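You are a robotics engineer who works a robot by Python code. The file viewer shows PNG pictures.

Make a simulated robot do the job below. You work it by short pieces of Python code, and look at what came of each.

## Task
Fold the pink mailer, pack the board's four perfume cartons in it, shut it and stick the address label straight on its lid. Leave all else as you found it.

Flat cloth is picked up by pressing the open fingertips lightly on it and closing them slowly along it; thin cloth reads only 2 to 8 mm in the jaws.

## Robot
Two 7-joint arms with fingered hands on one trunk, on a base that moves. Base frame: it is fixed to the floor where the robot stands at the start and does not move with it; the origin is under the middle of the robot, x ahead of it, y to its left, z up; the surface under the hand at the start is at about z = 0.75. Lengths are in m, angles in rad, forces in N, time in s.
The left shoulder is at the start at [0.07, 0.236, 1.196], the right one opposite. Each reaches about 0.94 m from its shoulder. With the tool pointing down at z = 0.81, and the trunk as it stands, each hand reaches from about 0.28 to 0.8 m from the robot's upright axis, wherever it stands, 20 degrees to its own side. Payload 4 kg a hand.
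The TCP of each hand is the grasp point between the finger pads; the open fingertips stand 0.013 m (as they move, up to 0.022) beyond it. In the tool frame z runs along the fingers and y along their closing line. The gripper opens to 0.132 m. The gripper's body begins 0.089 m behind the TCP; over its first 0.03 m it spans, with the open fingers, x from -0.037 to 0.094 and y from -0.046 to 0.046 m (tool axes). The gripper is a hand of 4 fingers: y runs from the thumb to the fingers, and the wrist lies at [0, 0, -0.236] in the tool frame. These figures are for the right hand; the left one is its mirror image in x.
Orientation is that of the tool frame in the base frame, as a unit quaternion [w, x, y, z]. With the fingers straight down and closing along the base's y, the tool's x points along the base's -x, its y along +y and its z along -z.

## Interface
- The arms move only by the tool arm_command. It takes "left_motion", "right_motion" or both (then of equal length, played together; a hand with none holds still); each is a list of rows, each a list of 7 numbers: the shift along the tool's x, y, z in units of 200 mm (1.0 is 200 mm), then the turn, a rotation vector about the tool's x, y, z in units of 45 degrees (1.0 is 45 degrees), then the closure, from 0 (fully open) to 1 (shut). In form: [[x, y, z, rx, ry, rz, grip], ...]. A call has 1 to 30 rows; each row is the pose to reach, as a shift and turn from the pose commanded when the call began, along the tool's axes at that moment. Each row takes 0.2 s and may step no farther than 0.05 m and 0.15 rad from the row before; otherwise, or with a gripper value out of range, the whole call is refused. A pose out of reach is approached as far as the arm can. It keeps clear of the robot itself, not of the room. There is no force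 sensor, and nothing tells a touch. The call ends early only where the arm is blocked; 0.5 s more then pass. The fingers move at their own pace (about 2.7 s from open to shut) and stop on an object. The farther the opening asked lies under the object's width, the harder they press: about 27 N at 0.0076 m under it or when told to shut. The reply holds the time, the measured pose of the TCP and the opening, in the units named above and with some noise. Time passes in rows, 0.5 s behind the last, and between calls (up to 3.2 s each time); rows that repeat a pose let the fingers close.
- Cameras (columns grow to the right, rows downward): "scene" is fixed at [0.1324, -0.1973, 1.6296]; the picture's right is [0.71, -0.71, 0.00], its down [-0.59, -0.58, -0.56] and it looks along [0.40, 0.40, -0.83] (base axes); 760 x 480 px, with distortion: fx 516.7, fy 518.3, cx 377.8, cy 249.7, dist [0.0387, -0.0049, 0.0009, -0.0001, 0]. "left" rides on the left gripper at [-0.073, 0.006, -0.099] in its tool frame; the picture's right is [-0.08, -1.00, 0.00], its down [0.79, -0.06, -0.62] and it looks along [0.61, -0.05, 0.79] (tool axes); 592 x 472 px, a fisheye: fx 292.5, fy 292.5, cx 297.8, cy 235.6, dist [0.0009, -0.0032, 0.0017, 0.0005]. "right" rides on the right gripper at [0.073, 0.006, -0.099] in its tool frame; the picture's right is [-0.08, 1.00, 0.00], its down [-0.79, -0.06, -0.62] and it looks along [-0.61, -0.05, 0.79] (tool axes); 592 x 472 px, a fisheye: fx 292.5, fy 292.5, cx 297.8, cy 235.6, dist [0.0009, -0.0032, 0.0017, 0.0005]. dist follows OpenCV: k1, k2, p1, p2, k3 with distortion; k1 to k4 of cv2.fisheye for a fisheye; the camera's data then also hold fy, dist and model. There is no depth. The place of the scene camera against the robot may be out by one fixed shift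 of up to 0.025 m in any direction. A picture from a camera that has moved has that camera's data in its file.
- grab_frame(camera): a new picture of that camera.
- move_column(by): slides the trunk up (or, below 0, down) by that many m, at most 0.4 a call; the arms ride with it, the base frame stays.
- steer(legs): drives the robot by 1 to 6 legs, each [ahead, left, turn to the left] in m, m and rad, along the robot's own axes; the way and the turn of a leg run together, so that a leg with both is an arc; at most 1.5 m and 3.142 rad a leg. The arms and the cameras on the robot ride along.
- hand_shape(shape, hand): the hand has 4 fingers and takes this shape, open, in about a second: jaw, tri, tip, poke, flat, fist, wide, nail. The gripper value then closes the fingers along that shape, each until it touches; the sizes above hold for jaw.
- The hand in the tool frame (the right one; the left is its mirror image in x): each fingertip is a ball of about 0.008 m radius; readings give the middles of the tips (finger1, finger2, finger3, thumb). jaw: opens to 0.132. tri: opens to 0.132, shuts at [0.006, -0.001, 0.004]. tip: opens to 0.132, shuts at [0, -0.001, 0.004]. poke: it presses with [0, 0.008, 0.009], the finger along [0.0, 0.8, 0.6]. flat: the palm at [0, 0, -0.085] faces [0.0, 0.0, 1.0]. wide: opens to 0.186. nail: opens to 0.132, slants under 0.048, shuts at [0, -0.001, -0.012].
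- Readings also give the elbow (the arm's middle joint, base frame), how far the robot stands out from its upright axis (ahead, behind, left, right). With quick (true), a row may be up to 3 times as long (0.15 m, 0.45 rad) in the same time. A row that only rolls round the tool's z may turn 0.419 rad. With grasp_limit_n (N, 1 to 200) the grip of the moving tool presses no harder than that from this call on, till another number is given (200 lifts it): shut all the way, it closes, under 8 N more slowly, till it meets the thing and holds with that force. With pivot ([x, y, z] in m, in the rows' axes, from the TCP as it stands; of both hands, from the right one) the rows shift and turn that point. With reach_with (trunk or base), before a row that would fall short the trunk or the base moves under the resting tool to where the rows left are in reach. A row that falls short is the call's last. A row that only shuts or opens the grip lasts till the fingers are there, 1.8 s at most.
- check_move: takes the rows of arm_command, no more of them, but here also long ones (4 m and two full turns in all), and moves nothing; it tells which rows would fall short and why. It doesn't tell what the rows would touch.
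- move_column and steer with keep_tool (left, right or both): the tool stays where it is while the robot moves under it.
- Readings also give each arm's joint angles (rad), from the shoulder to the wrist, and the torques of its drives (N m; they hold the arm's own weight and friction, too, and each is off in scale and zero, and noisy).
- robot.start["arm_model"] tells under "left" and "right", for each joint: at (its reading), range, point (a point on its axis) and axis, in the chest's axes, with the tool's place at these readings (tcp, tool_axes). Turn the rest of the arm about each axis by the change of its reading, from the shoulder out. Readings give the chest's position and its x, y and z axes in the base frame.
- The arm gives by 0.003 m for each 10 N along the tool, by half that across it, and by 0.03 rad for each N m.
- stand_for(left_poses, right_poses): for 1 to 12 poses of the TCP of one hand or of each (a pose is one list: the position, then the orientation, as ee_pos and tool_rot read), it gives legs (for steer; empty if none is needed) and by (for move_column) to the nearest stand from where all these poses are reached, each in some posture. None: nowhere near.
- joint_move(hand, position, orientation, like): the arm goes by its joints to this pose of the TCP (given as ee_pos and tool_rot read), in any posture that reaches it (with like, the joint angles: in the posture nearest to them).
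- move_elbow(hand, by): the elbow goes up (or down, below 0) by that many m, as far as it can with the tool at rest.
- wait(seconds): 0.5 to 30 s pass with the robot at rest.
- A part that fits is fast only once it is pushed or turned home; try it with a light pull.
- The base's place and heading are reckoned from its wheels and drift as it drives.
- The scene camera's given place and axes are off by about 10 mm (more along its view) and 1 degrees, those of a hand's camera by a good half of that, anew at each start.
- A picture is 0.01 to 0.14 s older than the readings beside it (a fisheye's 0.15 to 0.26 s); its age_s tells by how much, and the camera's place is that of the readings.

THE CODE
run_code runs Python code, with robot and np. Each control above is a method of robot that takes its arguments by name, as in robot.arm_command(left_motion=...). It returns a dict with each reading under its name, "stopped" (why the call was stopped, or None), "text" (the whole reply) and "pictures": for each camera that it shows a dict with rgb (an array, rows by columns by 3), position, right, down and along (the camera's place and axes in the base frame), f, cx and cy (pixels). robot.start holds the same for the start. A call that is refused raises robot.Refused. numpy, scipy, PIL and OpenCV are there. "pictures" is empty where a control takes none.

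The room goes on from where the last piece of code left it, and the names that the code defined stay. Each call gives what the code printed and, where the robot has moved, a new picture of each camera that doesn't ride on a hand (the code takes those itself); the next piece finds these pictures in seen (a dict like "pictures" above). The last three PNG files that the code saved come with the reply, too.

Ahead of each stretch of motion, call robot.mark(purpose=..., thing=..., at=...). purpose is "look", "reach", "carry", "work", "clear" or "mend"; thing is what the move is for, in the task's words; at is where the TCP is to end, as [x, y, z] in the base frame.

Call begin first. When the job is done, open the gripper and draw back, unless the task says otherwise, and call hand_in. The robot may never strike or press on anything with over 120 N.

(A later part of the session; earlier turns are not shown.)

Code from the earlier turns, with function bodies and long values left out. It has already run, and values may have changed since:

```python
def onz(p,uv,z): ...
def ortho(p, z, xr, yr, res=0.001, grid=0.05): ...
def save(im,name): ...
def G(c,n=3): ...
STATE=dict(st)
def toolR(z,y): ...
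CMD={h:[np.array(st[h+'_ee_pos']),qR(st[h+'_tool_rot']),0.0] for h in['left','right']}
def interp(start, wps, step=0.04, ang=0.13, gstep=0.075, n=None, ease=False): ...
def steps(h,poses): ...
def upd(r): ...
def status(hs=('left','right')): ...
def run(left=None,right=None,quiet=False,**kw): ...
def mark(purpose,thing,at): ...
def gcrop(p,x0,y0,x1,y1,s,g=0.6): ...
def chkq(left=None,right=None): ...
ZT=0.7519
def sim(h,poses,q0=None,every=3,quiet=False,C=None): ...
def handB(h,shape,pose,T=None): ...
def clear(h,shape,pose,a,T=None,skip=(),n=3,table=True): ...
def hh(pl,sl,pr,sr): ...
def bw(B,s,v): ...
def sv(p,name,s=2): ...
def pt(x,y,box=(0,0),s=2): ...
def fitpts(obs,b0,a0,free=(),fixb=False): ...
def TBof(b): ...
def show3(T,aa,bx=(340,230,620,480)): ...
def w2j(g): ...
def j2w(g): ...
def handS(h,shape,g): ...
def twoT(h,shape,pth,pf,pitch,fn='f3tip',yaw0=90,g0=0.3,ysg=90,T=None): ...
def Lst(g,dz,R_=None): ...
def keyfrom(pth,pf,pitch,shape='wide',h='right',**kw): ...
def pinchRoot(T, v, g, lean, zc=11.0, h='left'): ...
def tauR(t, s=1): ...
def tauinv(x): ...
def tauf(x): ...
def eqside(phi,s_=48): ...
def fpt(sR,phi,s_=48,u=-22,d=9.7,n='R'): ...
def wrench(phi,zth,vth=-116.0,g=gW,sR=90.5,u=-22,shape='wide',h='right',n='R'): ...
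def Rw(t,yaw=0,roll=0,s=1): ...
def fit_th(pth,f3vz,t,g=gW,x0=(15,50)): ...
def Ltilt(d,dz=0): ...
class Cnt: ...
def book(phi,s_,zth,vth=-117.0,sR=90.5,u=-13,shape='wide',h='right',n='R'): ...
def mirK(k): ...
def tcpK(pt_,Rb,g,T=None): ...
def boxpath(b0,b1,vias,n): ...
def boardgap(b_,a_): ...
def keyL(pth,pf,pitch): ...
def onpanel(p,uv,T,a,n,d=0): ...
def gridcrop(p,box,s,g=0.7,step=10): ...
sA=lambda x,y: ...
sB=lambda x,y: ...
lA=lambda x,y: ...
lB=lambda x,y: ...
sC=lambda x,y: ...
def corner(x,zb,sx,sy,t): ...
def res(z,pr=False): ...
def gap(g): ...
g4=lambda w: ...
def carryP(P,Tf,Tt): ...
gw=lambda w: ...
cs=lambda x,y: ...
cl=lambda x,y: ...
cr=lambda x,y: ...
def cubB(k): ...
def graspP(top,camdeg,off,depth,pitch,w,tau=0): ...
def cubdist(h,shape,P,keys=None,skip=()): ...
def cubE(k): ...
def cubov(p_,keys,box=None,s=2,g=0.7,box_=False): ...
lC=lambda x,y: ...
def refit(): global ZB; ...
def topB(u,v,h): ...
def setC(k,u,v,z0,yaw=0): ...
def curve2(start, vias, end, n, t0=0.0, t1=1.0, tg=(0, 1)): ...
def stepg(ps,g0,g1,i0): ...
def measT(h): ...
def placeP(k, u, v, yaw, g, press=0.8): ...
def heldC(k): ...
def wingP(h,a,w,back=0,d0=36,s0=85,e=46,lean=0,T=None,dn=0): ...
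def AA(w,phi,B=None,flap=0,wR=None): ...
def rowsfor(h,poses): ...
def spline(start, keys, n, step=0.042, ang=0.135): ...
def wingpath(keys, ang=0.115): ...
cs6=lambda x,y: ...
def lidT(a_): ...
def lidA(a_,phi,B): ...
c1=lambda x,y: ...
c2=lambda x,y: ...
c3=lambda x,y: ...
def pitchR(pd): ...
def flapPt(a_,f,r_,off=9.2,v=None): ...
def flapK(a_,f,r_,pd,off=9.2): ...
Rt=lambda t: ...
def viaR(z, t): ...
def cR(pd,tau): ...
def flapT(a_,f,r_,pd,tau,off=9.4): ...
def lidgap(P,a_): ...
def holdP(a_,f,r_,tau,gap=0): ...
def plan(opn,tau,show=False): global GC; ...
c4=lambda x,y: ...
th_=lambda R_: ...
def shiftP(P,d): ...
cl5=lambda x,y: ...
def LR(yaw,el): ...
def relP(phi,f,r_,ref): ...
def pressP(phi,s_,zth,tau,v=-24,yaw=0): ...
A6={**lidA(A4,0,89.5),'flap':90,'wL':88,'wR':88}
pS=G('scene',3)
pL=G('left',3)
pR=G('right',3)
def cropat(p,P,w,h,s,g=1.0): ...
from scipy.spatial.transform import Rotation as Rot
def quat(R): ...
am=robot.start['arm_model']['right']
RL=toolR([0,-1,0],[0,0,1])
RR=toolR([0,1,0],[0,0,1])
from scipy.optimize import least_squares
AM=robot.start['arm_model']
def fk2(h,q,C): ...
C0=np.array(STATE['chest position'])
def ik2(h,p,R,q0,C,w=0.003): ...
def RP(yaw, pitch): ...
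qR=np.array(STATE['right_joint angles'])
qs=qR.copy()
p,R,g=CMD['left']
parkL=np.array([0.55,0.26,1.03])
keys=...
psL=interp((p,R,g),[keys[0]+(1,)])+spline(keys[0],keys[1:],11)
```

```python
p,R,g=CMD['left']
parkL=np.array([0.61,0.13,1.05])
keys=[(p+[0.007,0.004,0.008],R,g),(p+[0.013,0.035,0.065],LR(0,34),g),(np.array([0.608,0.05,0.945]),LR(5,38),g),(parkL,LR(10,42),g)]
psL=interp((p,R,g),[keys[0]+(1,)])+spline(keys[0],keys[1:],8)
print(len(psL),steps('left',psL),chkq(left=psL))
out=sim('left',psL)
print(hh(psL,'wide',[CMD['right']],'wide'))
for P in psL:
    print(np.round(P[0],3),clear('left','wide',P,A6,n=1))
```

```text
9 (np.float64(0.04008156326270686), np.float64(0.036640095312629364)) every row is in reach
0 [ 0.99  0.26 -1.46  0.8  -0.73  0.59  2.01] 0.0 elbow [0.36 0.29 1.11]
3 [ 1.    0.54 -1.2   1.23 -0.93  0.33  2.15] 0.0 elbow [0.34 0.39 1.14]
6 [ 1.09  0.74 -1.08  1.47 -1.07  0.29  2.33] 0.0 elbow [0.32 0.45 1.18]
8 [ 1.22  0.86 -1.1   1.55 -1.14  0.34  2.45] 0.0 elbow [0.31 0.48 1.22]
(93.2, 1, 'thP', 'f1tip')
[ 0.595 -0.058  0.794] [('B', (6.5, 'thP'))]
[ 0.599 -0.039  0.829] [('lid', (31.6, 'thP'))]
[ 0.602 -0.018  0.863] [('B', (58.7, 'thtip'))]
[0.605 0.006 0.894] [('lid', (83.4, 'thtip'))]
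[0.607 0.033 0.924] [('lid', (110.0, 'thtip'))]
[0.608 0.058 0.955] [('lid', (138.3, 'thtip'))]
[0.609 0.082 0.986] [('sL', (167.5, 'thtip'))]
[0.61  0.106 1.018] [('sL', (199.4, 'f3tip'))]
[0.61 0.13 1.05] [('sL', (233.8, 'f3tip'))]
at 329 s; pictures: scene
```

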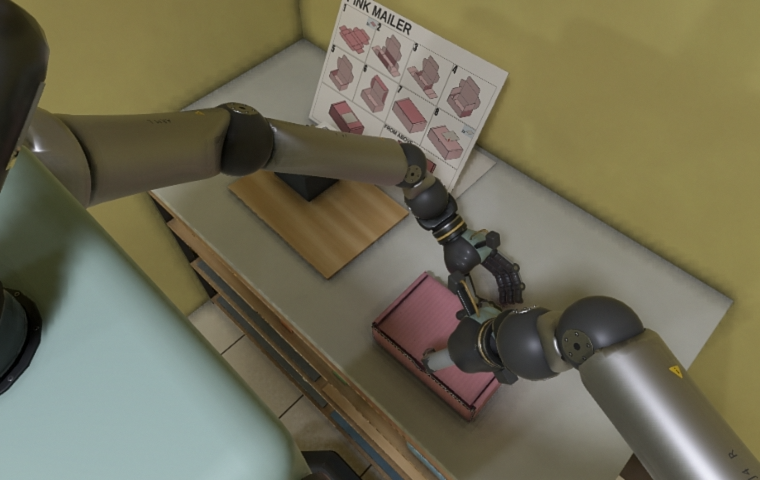

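```python
mark('clear','mailer',parkL)
r=run(left=psL)
print(STATE['left_elbow'],STATE['stands out'],STATE['right_elbow'])
pS=G('scene',3); pL=G('left',3); pR=G('right',3)
pS0,pL0,pR0=pS,pL,pR
sv(pS,'/tmp/s.png'); sv(pL,'/tmp/l.png')
```

```text
["left joints allow a turn about the tool's z of: [5.934, -0.524]"]
t 331.5
Traceback (most recent call last):
  File "code224", line 2, in <module>
    r=run(left=psL)
  File "code9", line 70, in run
    if not quiet: print('t',r['time']); status(tuple(P))
                                        ~~~~~~^^^^^^^^^^
  File "code9", line 54, in status
    p=np.array(STATE[h+'_ee_pos']); R=qR(STATE[h+'_tool_rot'])
                                      ~~^^^^^^^^^^^^^^^^^^^^^^
TypeError: 'numpy.ndarray' object is not callable
at 331 s; pictures: scene
```

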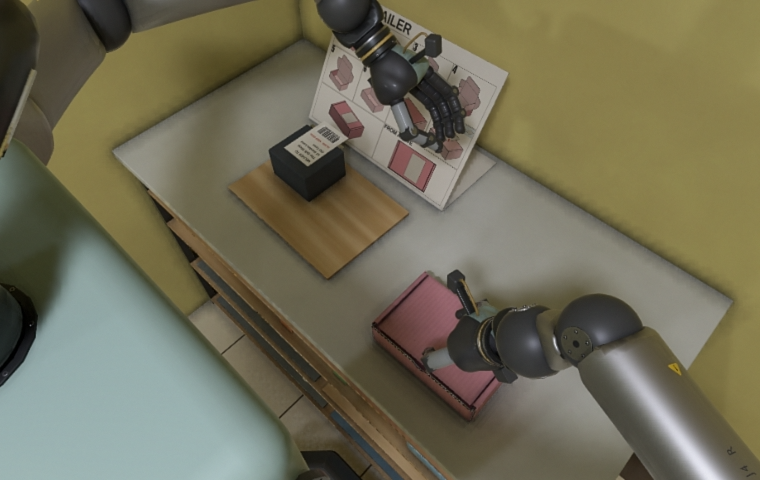

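```python
def qR(q): return Rot.from_quat([q[1],q[2],q[3],q[0]]).as_matrix()
import types
mine=['quat','RL','RR','AM','C0','qs','cropat','fk2','ik2','RP','keys','out','am','Rot','Image','ims','nm','tgt','parkL','psL','o','im']
def names(c):
    s=set(c.co_names)
    for k in c.co_consts:
        if isinstance(k,types.CodeType): s|=names(k)
    return s
for n_,f_ in list(globals().items()):
    if isinstance(f_,types.FunctionType):
        u_=names(f_.__code__)&set(mine)
        if u_: print(n_,u_,f_.__code__.co_filename)
status()
print(STATE['left_elbow'],STATE['stands out'],STATE['right_elbow'])
pS=G('scene',3); pL=G('left',3); pR=G('right',3)
pS0,pL0,pR0=pS,pL,pR
save(gcrop(pS,220,90,460,290,5,1.0),'/tmp/s.png'); sv(pL,'/tmp/l.png')
```

```text
save {'Image'} code2
crop {'Image'} code2
adj {'Rot'} code4
qR {'Rot'} code225
tipcrops {'Image'} code5
adjc {'Rot'} code6
frame {'Rot'} code7
fk {'AM'} code12
ik {'Rot', 'AM'} code8
Rq {'Rot'} code8
rowsfor {'Rot'} code190
interp {'Rot'} code9
curve {'Rot'} code9
sim {'AM'} code43
steps {'Rot'} code9
status {'Rot'} code9
run {'keys'} code9
ik_el {'Rot', 'AM'} code10
Rz {'Rot'} code14
gcrop {'Image'} code16
res2 {'keys'} code19
fkv {'AM'} code22
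tiltR {'Rot'} code23
resample {'Rot'} code27
about {'Rot'} code31
Rt {'Rot'} code201
f {'Rot', 'AM'} code10
margin {'Rot', 'AM'} code40
keypath {'Rot'} code69
sv {'Image'} code89
slerp {'Rot'} code93
curve2 {'Rot'} code169
spline {'Rot'} code191
viaR {'Rot'} code202
plan {'Rot'} code204
quat {'Rot'} code220
fk2 {'Rot', 'AM'} code221
ik2 {'Rot', 'AM', 'fk2'} code221
left B [149.2 164.6 297.5] dev [ 1.2 -1.  -0.6] rot dev [ 0.1  0.2 -0. ] w 0.0177 g 0.902
   tips [[169.9, 148.7, 310.6], [166.5, 162.8, 292.4], [164.2, 178.4, 276.2], [130.9, 158.2, 295.3]]
   q [1.278, 0.878, -1.201, 1.576, -1.073, 0.368, 2.484] tau [17.61, 1.93, 9.38, 1.73, 1.3, 0.23, 0.03]
right B [-38.7 -28.9 145. ] dev [ 0.1 -2.1  1.6] rot dev [-0.  -0.1 -0.2] w 0.0559 g 0.696
   tips [[1.1, -14.4, 151.9], [-2.3, -34.5, 140.6], [-6.6, -53.8, 129.4], [-75.9, -19.9, 142.4]]
   q [1.068, 0.848, -1.396, 2.154, -1.058, -0.325, 2.873] tau [16.33, 3.98, 8.36, 1.61, 1.08, 0.17, 0.0]
[0.3051, 0.4837, 1.2359] [0.666, 0.288, 0.564, 0.547] [0.2915, -0.4735, 1.1821]
at 331 s; pictures: s.png, l.png
```

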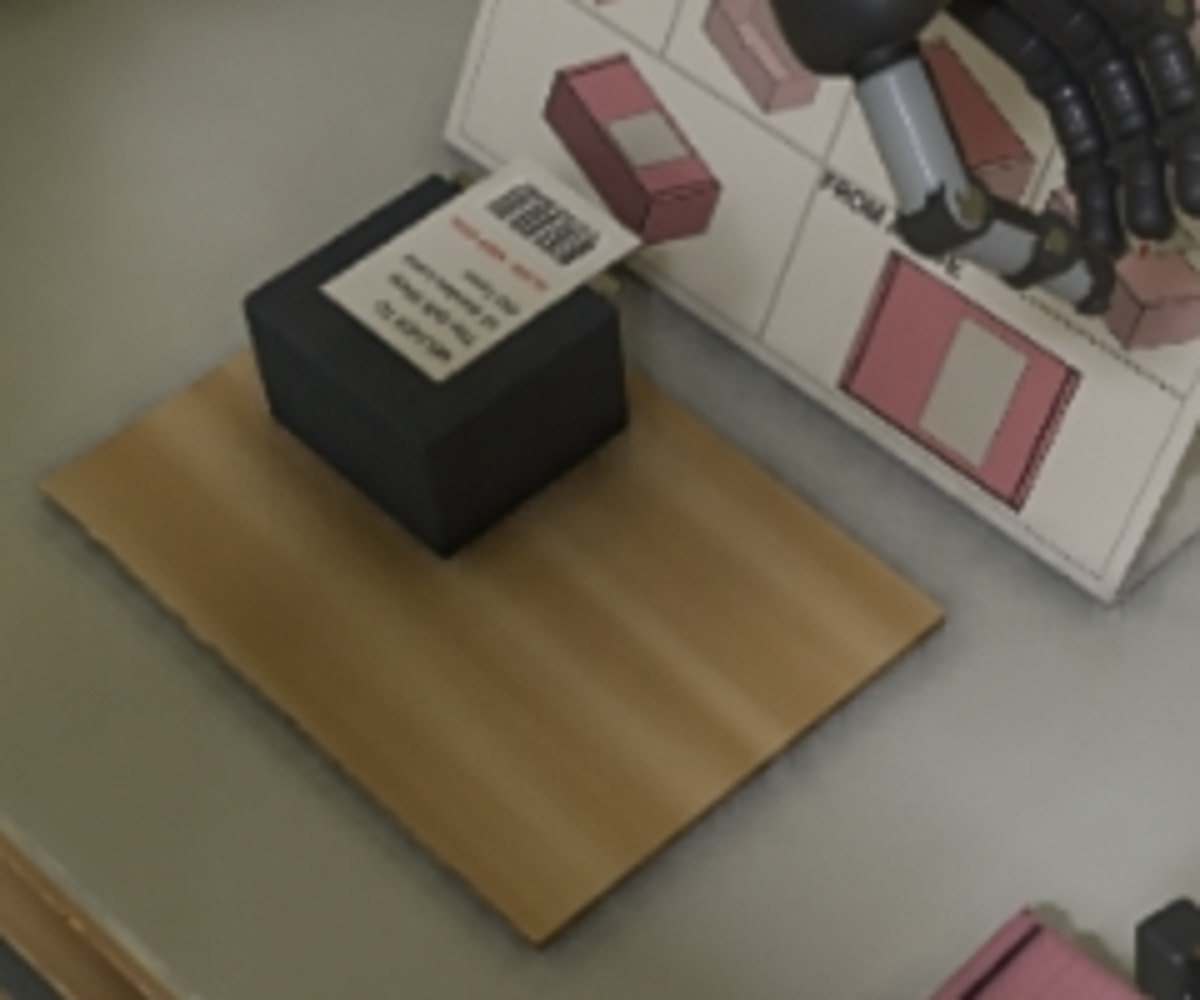

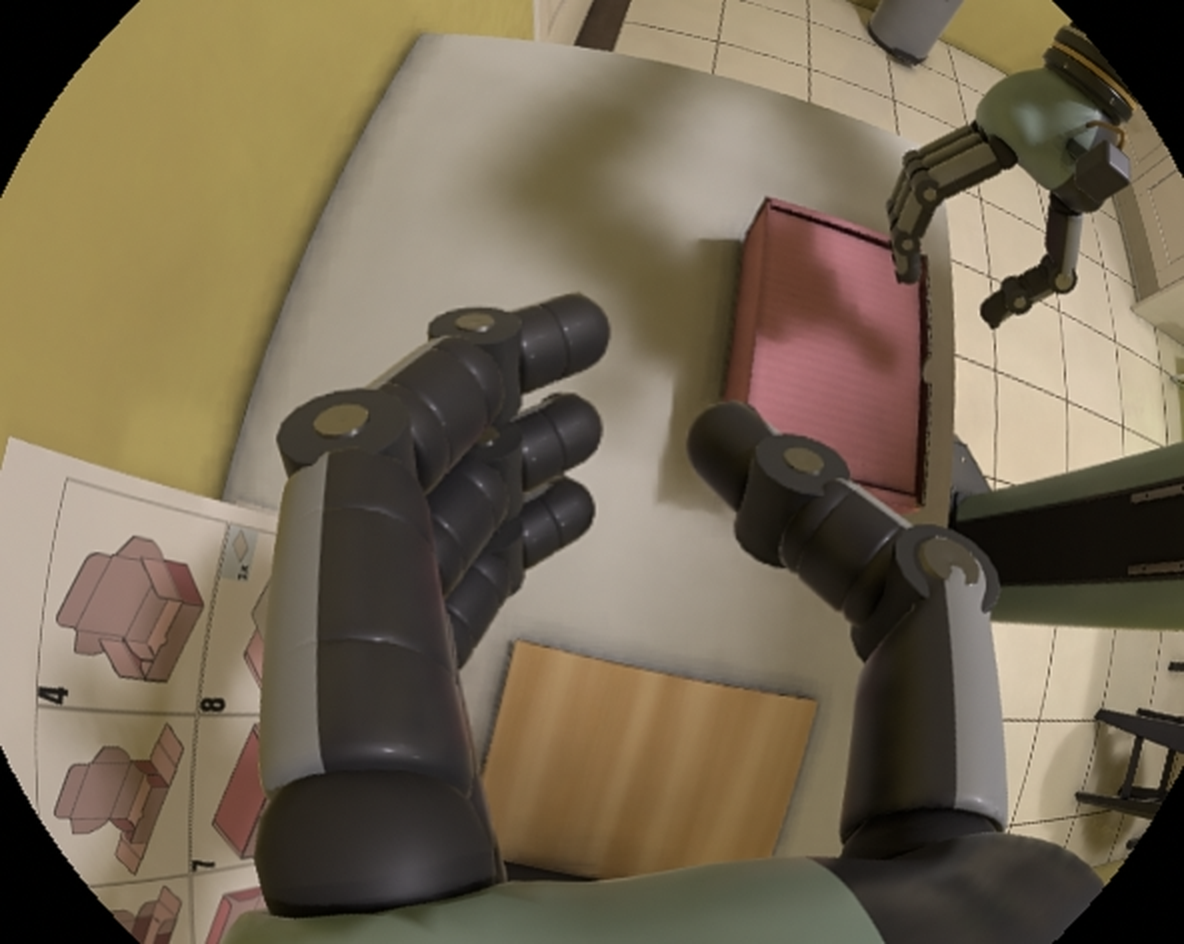

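```python
print(onz(pS,np.array([303.,39.]),ZT),onz(pS,np.array([112.,152.]),ZT))
im=ortho(pR,0.0,(-0.5,0.6),(-0.5,1.0),res=0.002,grid=0.1)
save(im,'/tmp/a.png'); sv(pR,'/tmp/r.png')
```

```text
[[0.8907 0.8295 0.7519]] [[0.3051 0.8282 0.7519]]
at 331 s; pictures: a.png, r.png
```

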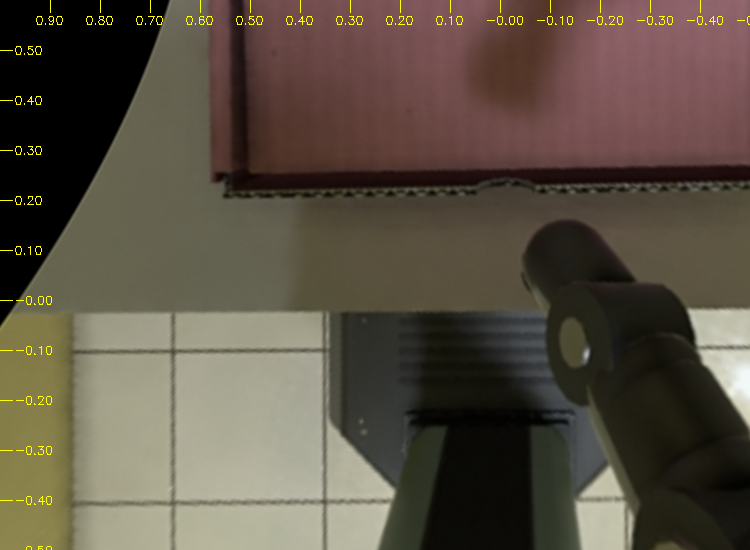

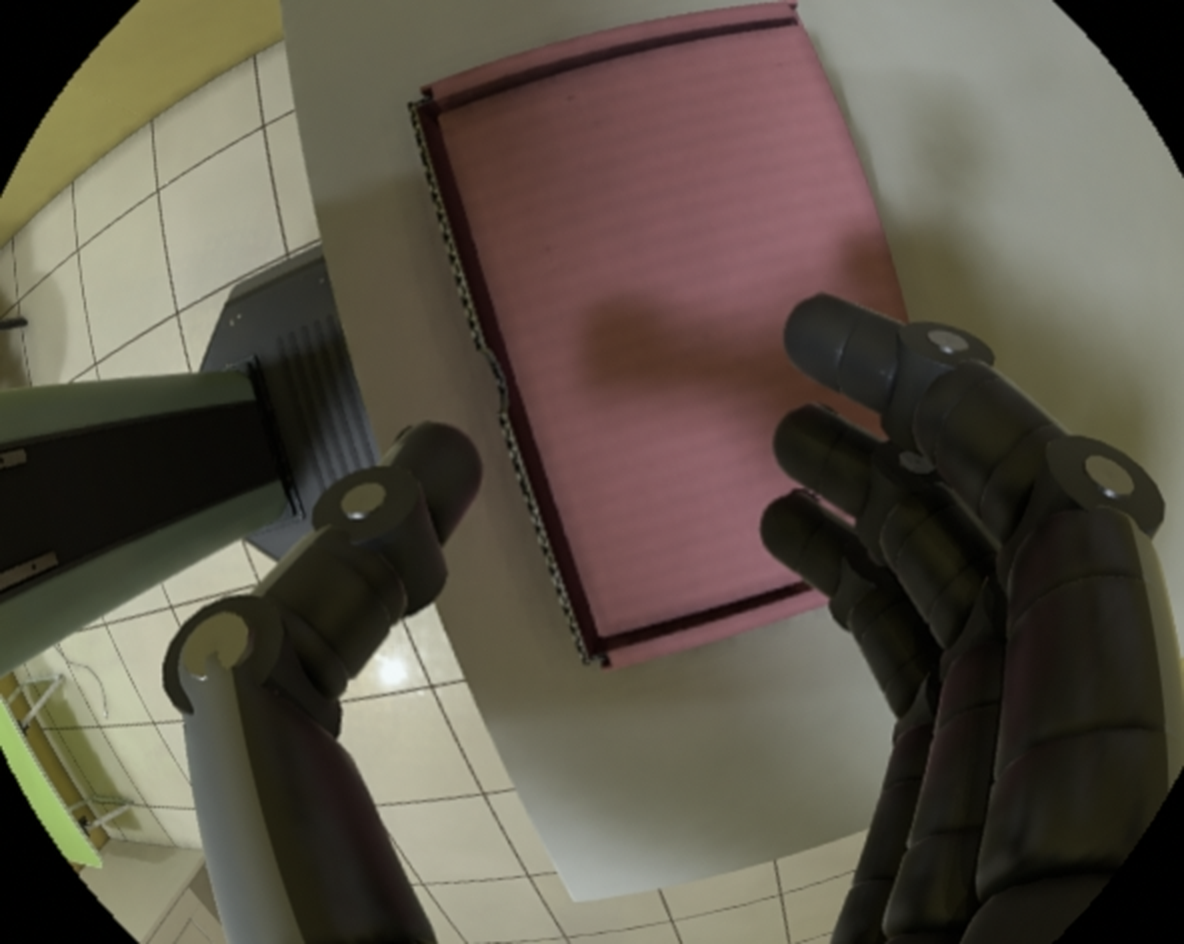

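```python
mark('reach','address label',[0.42,0.16,0.90])
before={h:(np.array(STATE[h+'_ee_pos']),qR(STATE[h+'_tool_rot'])) for h in ['left','right']}
b0_=np.array(STATE['robot x, y, heading'])
r=robot.steer(legs=[[0.0,0.225,0.0]])
upd(r); print(r['stopped']); print(r['text'][:600])
b1_=np.array(STATE['robot x, y, heading']); print(b0_,b1_,STATE['stands out'],STATE['chest position'])
for h in ['left','right']: print(h,np.array(STATE[h+'_ee_pos'])-before[h][0],CMD[h][0],STATE[h+'_ee_pos'])
```

```text
None
time: 333.7
left_ee_pos: [0.6109, 0.3529, 1.049]
left_tool_rot: [0.31, 0.588, 0.699, -0.264]
left_grip_width: 0.0177
left_shape: wide
left_fingertips: [[-0.0227, 0.0175, 0.0055], [0.0005, 0.0167, 0.007], [0.0231, 0.0173, 0.0062], [-0.0004, -0.0191, 0.0038]]
left_joint angles: [1.278, 0.878, -1.199, 1.576, -1.075, 0.368, 2.484]
left_joint torques: [17.85, 1.48, 8.94, 1.31, 1.31, 0.37, 0.0]
left_elbow: [0.3074, 0.7085, 1.2387]
right_ee_pos: [0.422, 0.1613, 0.8972]
right_tool_rot: [-0.143, 0.756, 0.609, 0.194]
right_grip_width: 0.0559
right_shape: wide
right_fingertips: [[0.0228, 0.036, 0.0052], 
[-0.0018  0.0005  0.    ] [-0.0016  0.223  -0.005 ] [0.666, 0.288, 0.565, 0.546] [0.004, 0.2269, 1.297]
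left [-0.0003  0.2239 -0.0004] [0.61 0.13 1.05] [0.6109, 0.3529, 1.049]
right [-0.0005  0.225   0.0003] [ 0.4224 -0.0616  0.8953] [0.422, 0.1613, 0.8972]
at 334 s; pictures: scene
```

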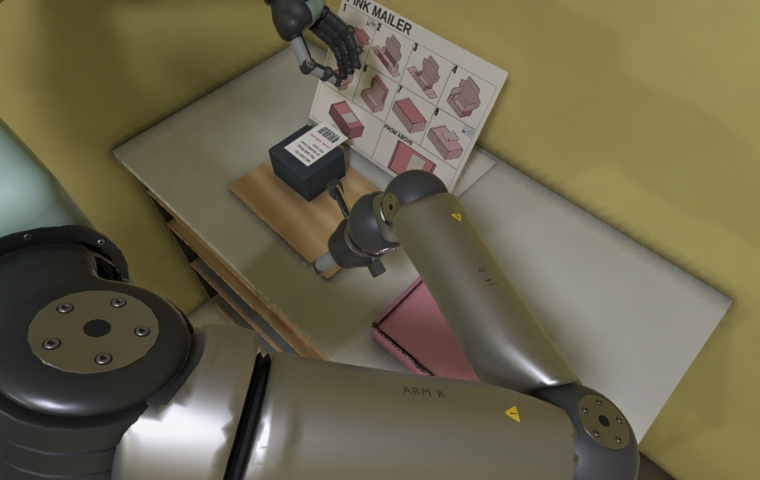

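```python
for h in ['left','right']:
    d=np.array(STATE[h+'_ee_pos'])-before[h][0]; dR=qR(STATE[h+'_tool_rot'])@before[h][1].T
    print(np.degrees(Rot.from_matrix(dR).as_rotvec()))
    CMD[h][0]=CMD[h][0]+d; CMD[h][1]=dR@CMD[h][1]
print(STATE['chest axes'])
pS=G('scene',3); pL=G('left',4); pR=G('right',4)
pS1,pL1,pR1=pS,pL,pR
save(cubov(pL,['disp','label','board'],None,2,0.7),'/tmp/l.png'); save(cubov(pR,['disp','label','board'],None,2,0.7),'/tmp/r.png')
```

```text
[-0.155   0.069  -0.2186]
[-0.1505  0.0554 -0.1621]
[[1.0, -0.0041, -0.0036], [0.0041, 1.0, -0.0013], [0.0036, 0.0012, 1.0]]
at 334 s; pictures: l.png, r.png
```

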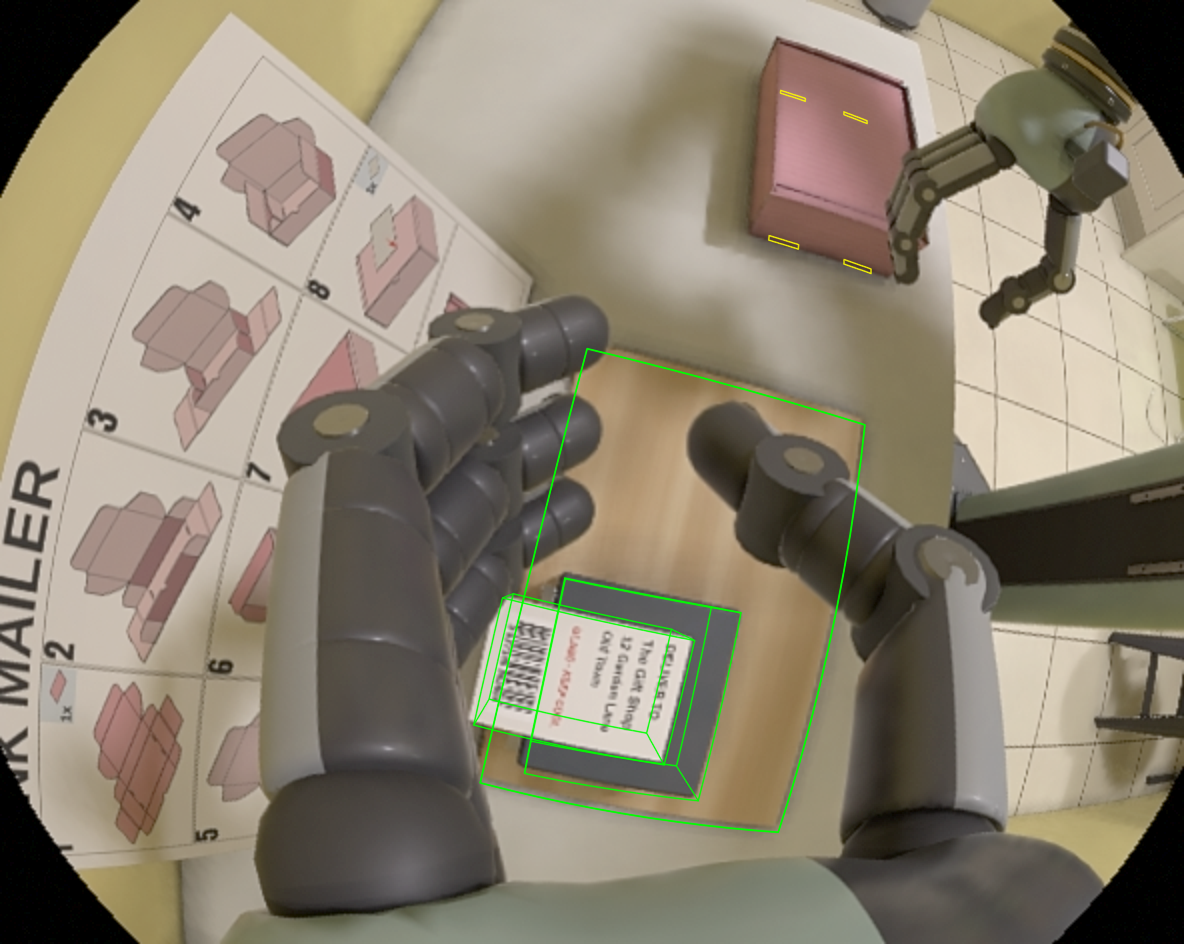

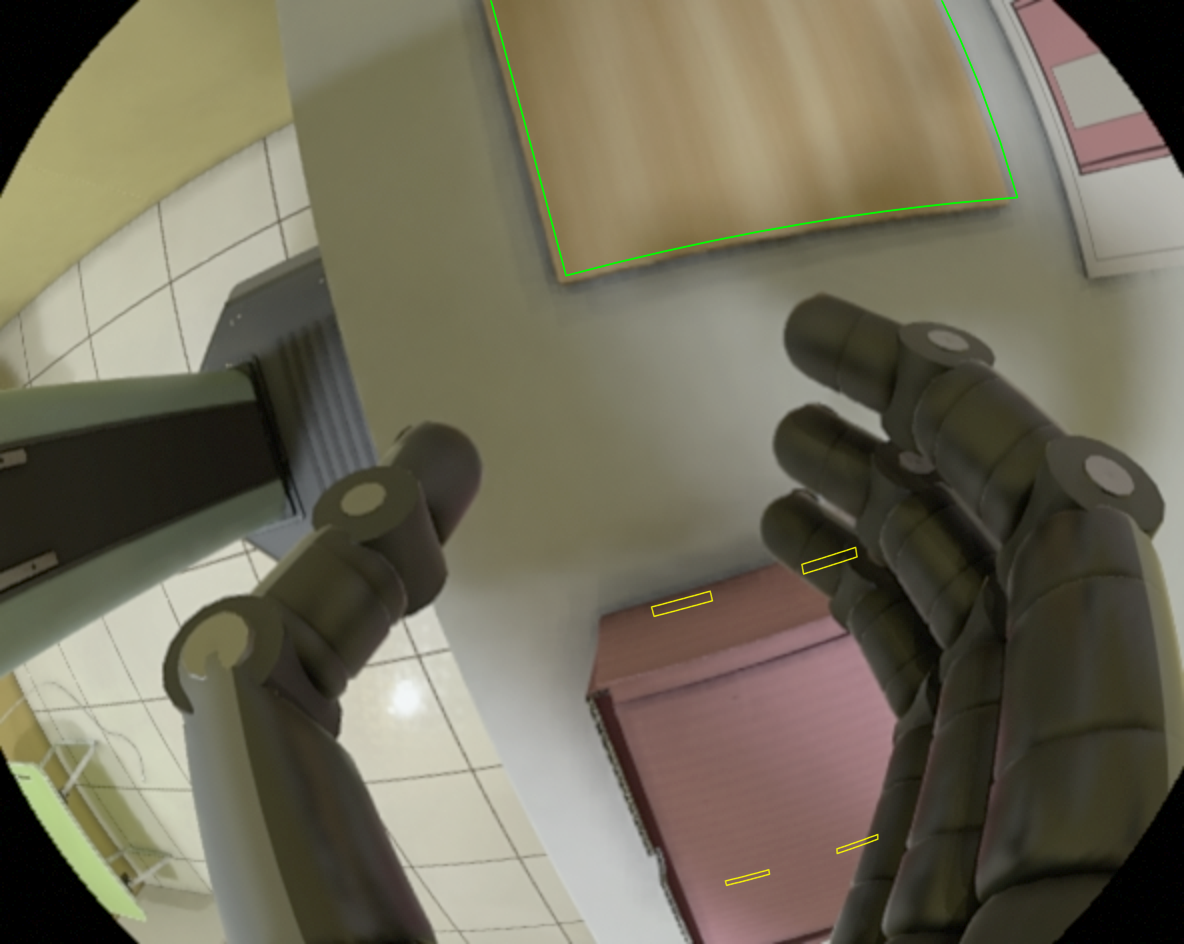

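```python
save(gcrop(pL,225,275,385,410,9,0.7),'/tmp/a.png')
im=ortho(pL,0.8367,(0.50,0.68),(0.36,0.52),res=0.0002,grid=0.01); save(im,'/tmp/b.png')
save(gcrop(pS,260,110,360,205,12,0.7),'/tmp/c.png')
```

```text
at 334 s; pictures: a.png, b.png, c.png
```

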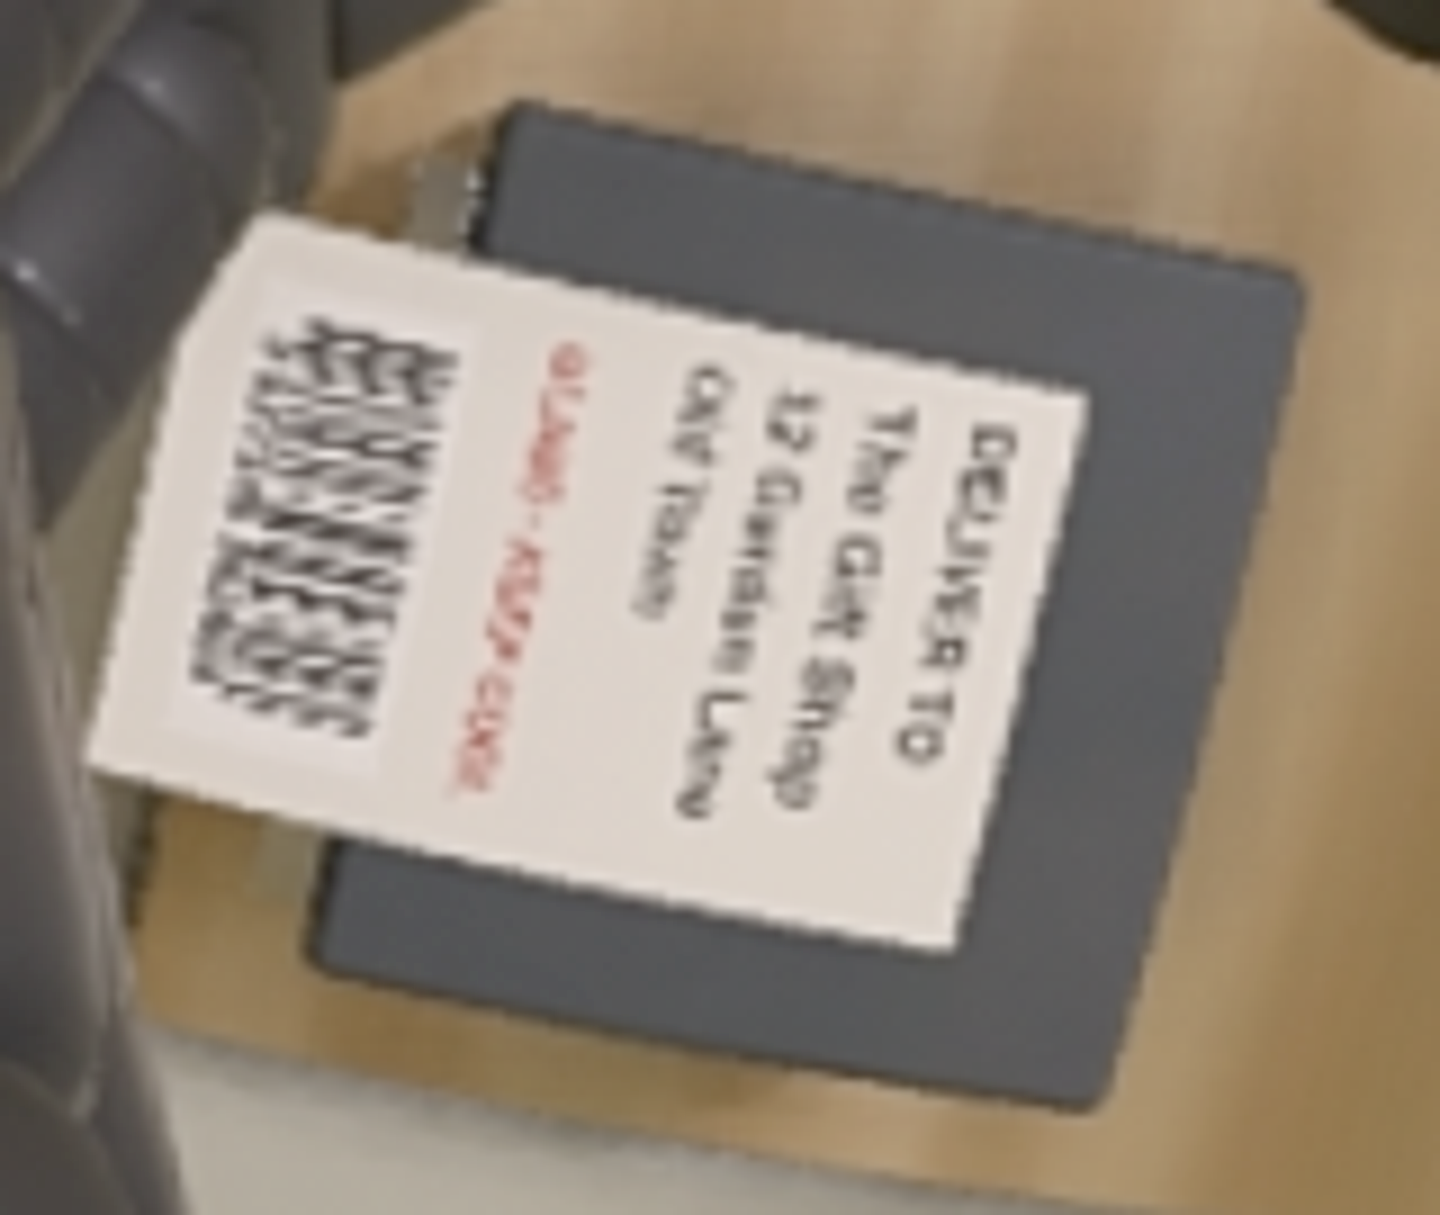

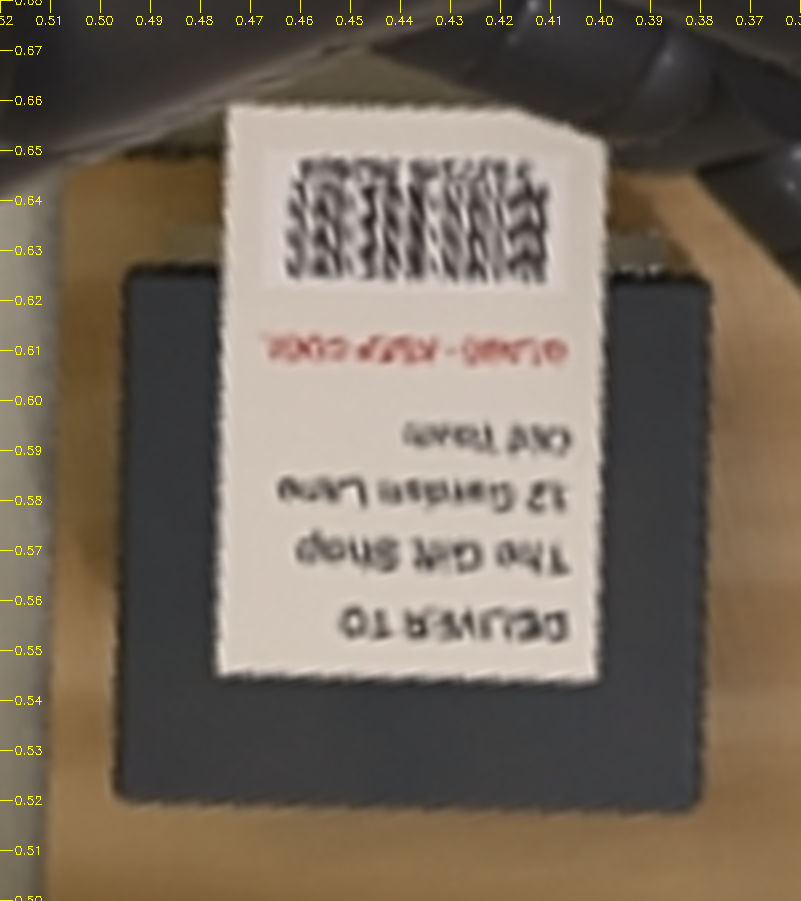

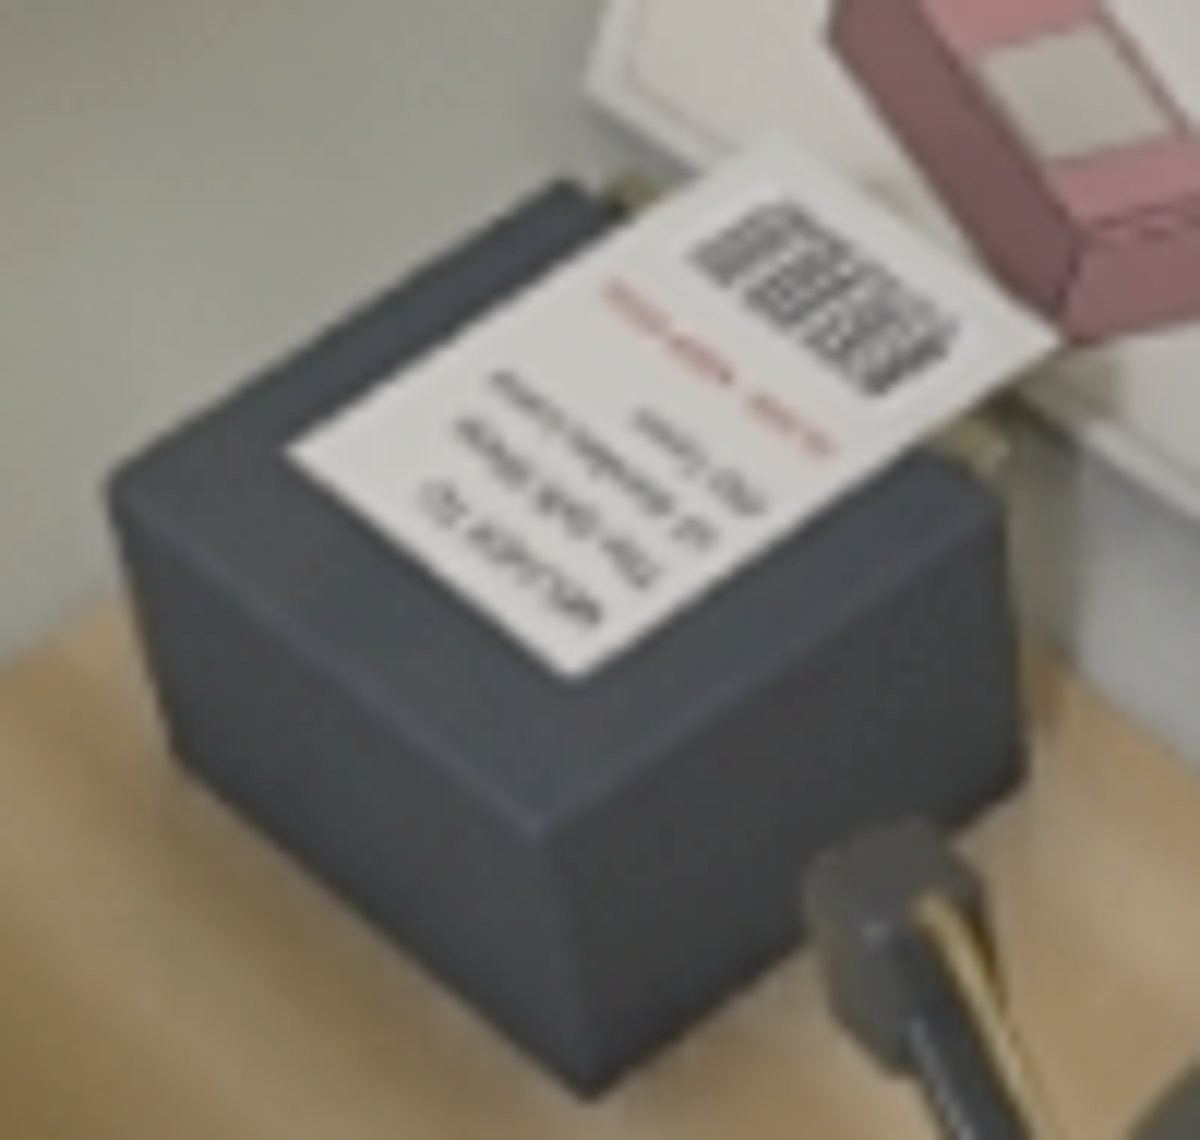

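```python
LAB=dict(x1=0.6565,y0=0.400,z=0.8355)
Rg=RP(6,22)
mid=np.array([0,-0.0015,0.0045])
gp=np.array([LAB['x1']-0.011,LAB['y0']+0.013,LAB['z']])
tg=gp-Rg@mid
pre=tg-np.array([np.sin(np.radians(6)),np.cos(np.radians(6)),0])*0.05
p,R,g=CMD['right']
print(np.degrees(np.linalg.norm(Rot.from_matrix(Rg@R.T).as_rotvec())),tg,pre)
from scipy.spatial.transform import Slerp
sl_=Slerp([0,1],Rot.from_matrix([R,Rg]))
g26=gw(28)
keys=[(np.array([0.52,0.225,0.895]),sl_(0.45).as_matrix(),g26),(np.array([0.62,0.305,0.86]),sl_(0.88).as_matrix(),g26),(pre,Rg,g26)]
psR=spline((p,R,g),keys,14)
psR=[(a,b,g26) for a,b,c in psR]
fin=interp(psR[-1],[(tg,Rg,g26,2)])
print(len(psR),steps('right',psR),chkq(right=psR+fin))
o_=sim('right',psR+fin)
pl=CMD['left']; gl=gw(62)
print(hh([(pl[0],pl[1],gl)],'wide',psR+fin,'wide'))
for P in psR[1::2]+fin:
    S,rad,N_=handB('right','wide',P,np.eye(4))
    print(np.round(P[0],3),clear('right','wide',P,A6,n=1),cubdist('right','wide',P,['disp']),'minz',round((S[:,2]-rad).min()),'maxx',round((S[:,0]+rad).max()))
```

```text
100.24173315617176 [0.6451 0.4094 0.8386] [0.6399 0.3597 0.8386]
14 (np.float64(0.04037364183949261), np.float64(0.12496773510576914)) every row is in reach
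0 [ 1.01  0.83 -1.34  2.11 -1.02 -0.34  2.7 ] 0.0 elbow [ 0.29 -0.25  1.17]
3 [ 0.89  0.8  -1.25  1.99 -0.84 -0.33  2.16] 0.0 elbow [ 0.28 -0.24  1.14]
6 [ 0.86  0.73 -1.24  1.81 -0.66 -0.18  1.67] 0.0 elbow [ 0.29 -0.22  1.12]
9 [ 0.88  0.59 -1.29  1.5  -0.55  0.1   1.21] 0.0 elbow [ 0.31 -0.18  1.11]
12 [ 0.96  0.31 -1.4   1.   -0.49  0.46  0.79] 0.0 elbow [ 0.35 -0.09  1.11]
15 [ 1.02 -0.06 -1.54  0.48 -0.4   0.7   0.72] 0.0 elbow [0.36 0.04 1.12]
(108.7, 15, 'f3tip', 'body')
[0.452 0.181 0.896] [('sL', (101.6, 'f3tip'))] [('disp', (190.8, 'f1tip'))] minz 875 maxx 501
[0.483 0.2   0.895] [('sL', (122.0, 'thP'))] [('disp', (168.7, 'f1tip'))] minz 876 maxx 533
[0.515 0.222 0.895] [('table', (119.9, 'thtip'))] [('disp', (149.4, 'f1tip'))] minz 872 maxx 564
[0.549 0.243 0.891] [('rL', (112.7, 'body'))] [('disp', (130.3, 'f1tip'))] minz 865 maxx 595
[0.584 0.267 0.879] [('table', (98.4, 'thtip'))] [('disp', (106.0, 'f1tip'))] minz 850 maxx 627
[0.616 0.299 0.863] [('table', (77.7, 'thP'))] [('disp', (72.6, 'f1tip'))] minz 830 maxx 654
[0.64  0.36  0.839] [('table', (48.1, 'thP'))] [('disp', (15.6, 'f1tip'))] minz 800 maxx 685
[0.643 0.385 0.839] [('table', (48.1, 'thP'))] [('disp', (11.0, 'thtip'))] minz 800 maxx 688
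[0.645 0.409 0.839] [('table', (48.1, 'thP'))] [('disp', (10.2, 'thM'))] minz 800 maxx 690
at 334 s; pictures: scene
```

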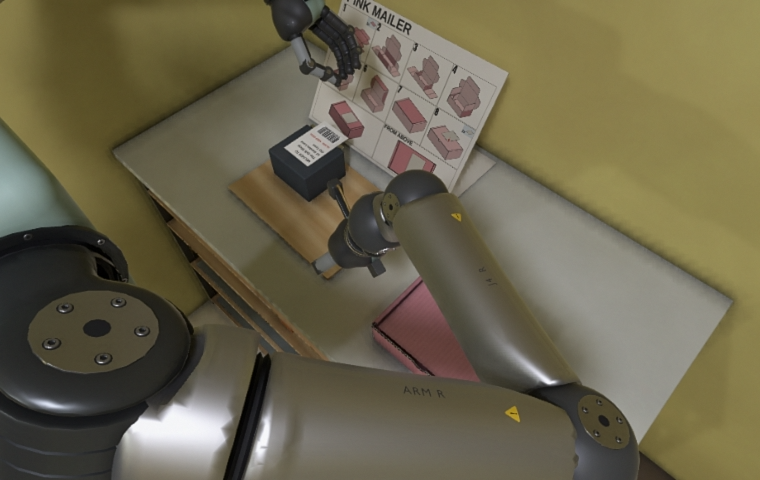

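```python
mark('reach','address label',tg)
r=run(left=[(pl[0],pl[1],gl)]*len(psR),right=psR)
print(STATE['right_ee_pos'],STATE['chest position'],STATE['left_elbow'])
pS=G('scene',3); pL=G('left',4); pR=G('right',4)
pS2,pL2,pR2=pS,pL,pR
save(gcrop(pL,205,235,385,410,7,0.7),'/tmp/l.png'); save(cubov(pR,['disp','label'],None,2,0.7),'/tmp/r.png')
```

```text
["left joints allow a turn about the tool's z of: [5.934, -0.524]", "right joints allow a turn about the tool's z of: [2.967, -4.887]"]
t 337.5
left B [147.9 387.9 296.4] dev [ 1.2 -1.6 -1.3] rot dev [ 0.1  0.2 -0.3] w 0.0589 g 0.675
   tips [[189.1, 374.6, 309.6], [185.7, 390.4, 291.7], [182.6, 405.5, 275.3], [109.9, 377.7, 293.6]]
   q [1.278, 0.88, -1.199, 1.578, -1.075, 0.368, 2.482] tau [17.85, 2.01, 8.99, 1.62, 1.32, 0.38, -0.03]
right B [178.4 392.8  89.2] dev [ 1.5 -2.7  2.5] rot dev [ 0.1 -0.  -0.1] w 0.0255 g 0.858
   tips [[156.9, 407.7, 107.3], [179.9, 404.9, 106.2], [202.5, 403.7, 106.8], [177.5, 388.0, 66.9]]
   q [1.031, 0.173, -1.616, 0.791, -0.286, 0.646, 0.836] tau [22.55, -0.51, 8.2, 1.4, 1.3, 0.61, 0.07]
[0.6414, 0.357, 0.8411] [0.0051, 0.2256, 1.2977] [0.3072, 0.7076, 1.2383]
at 338 s; pictures: scene, l.png, r.png
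```

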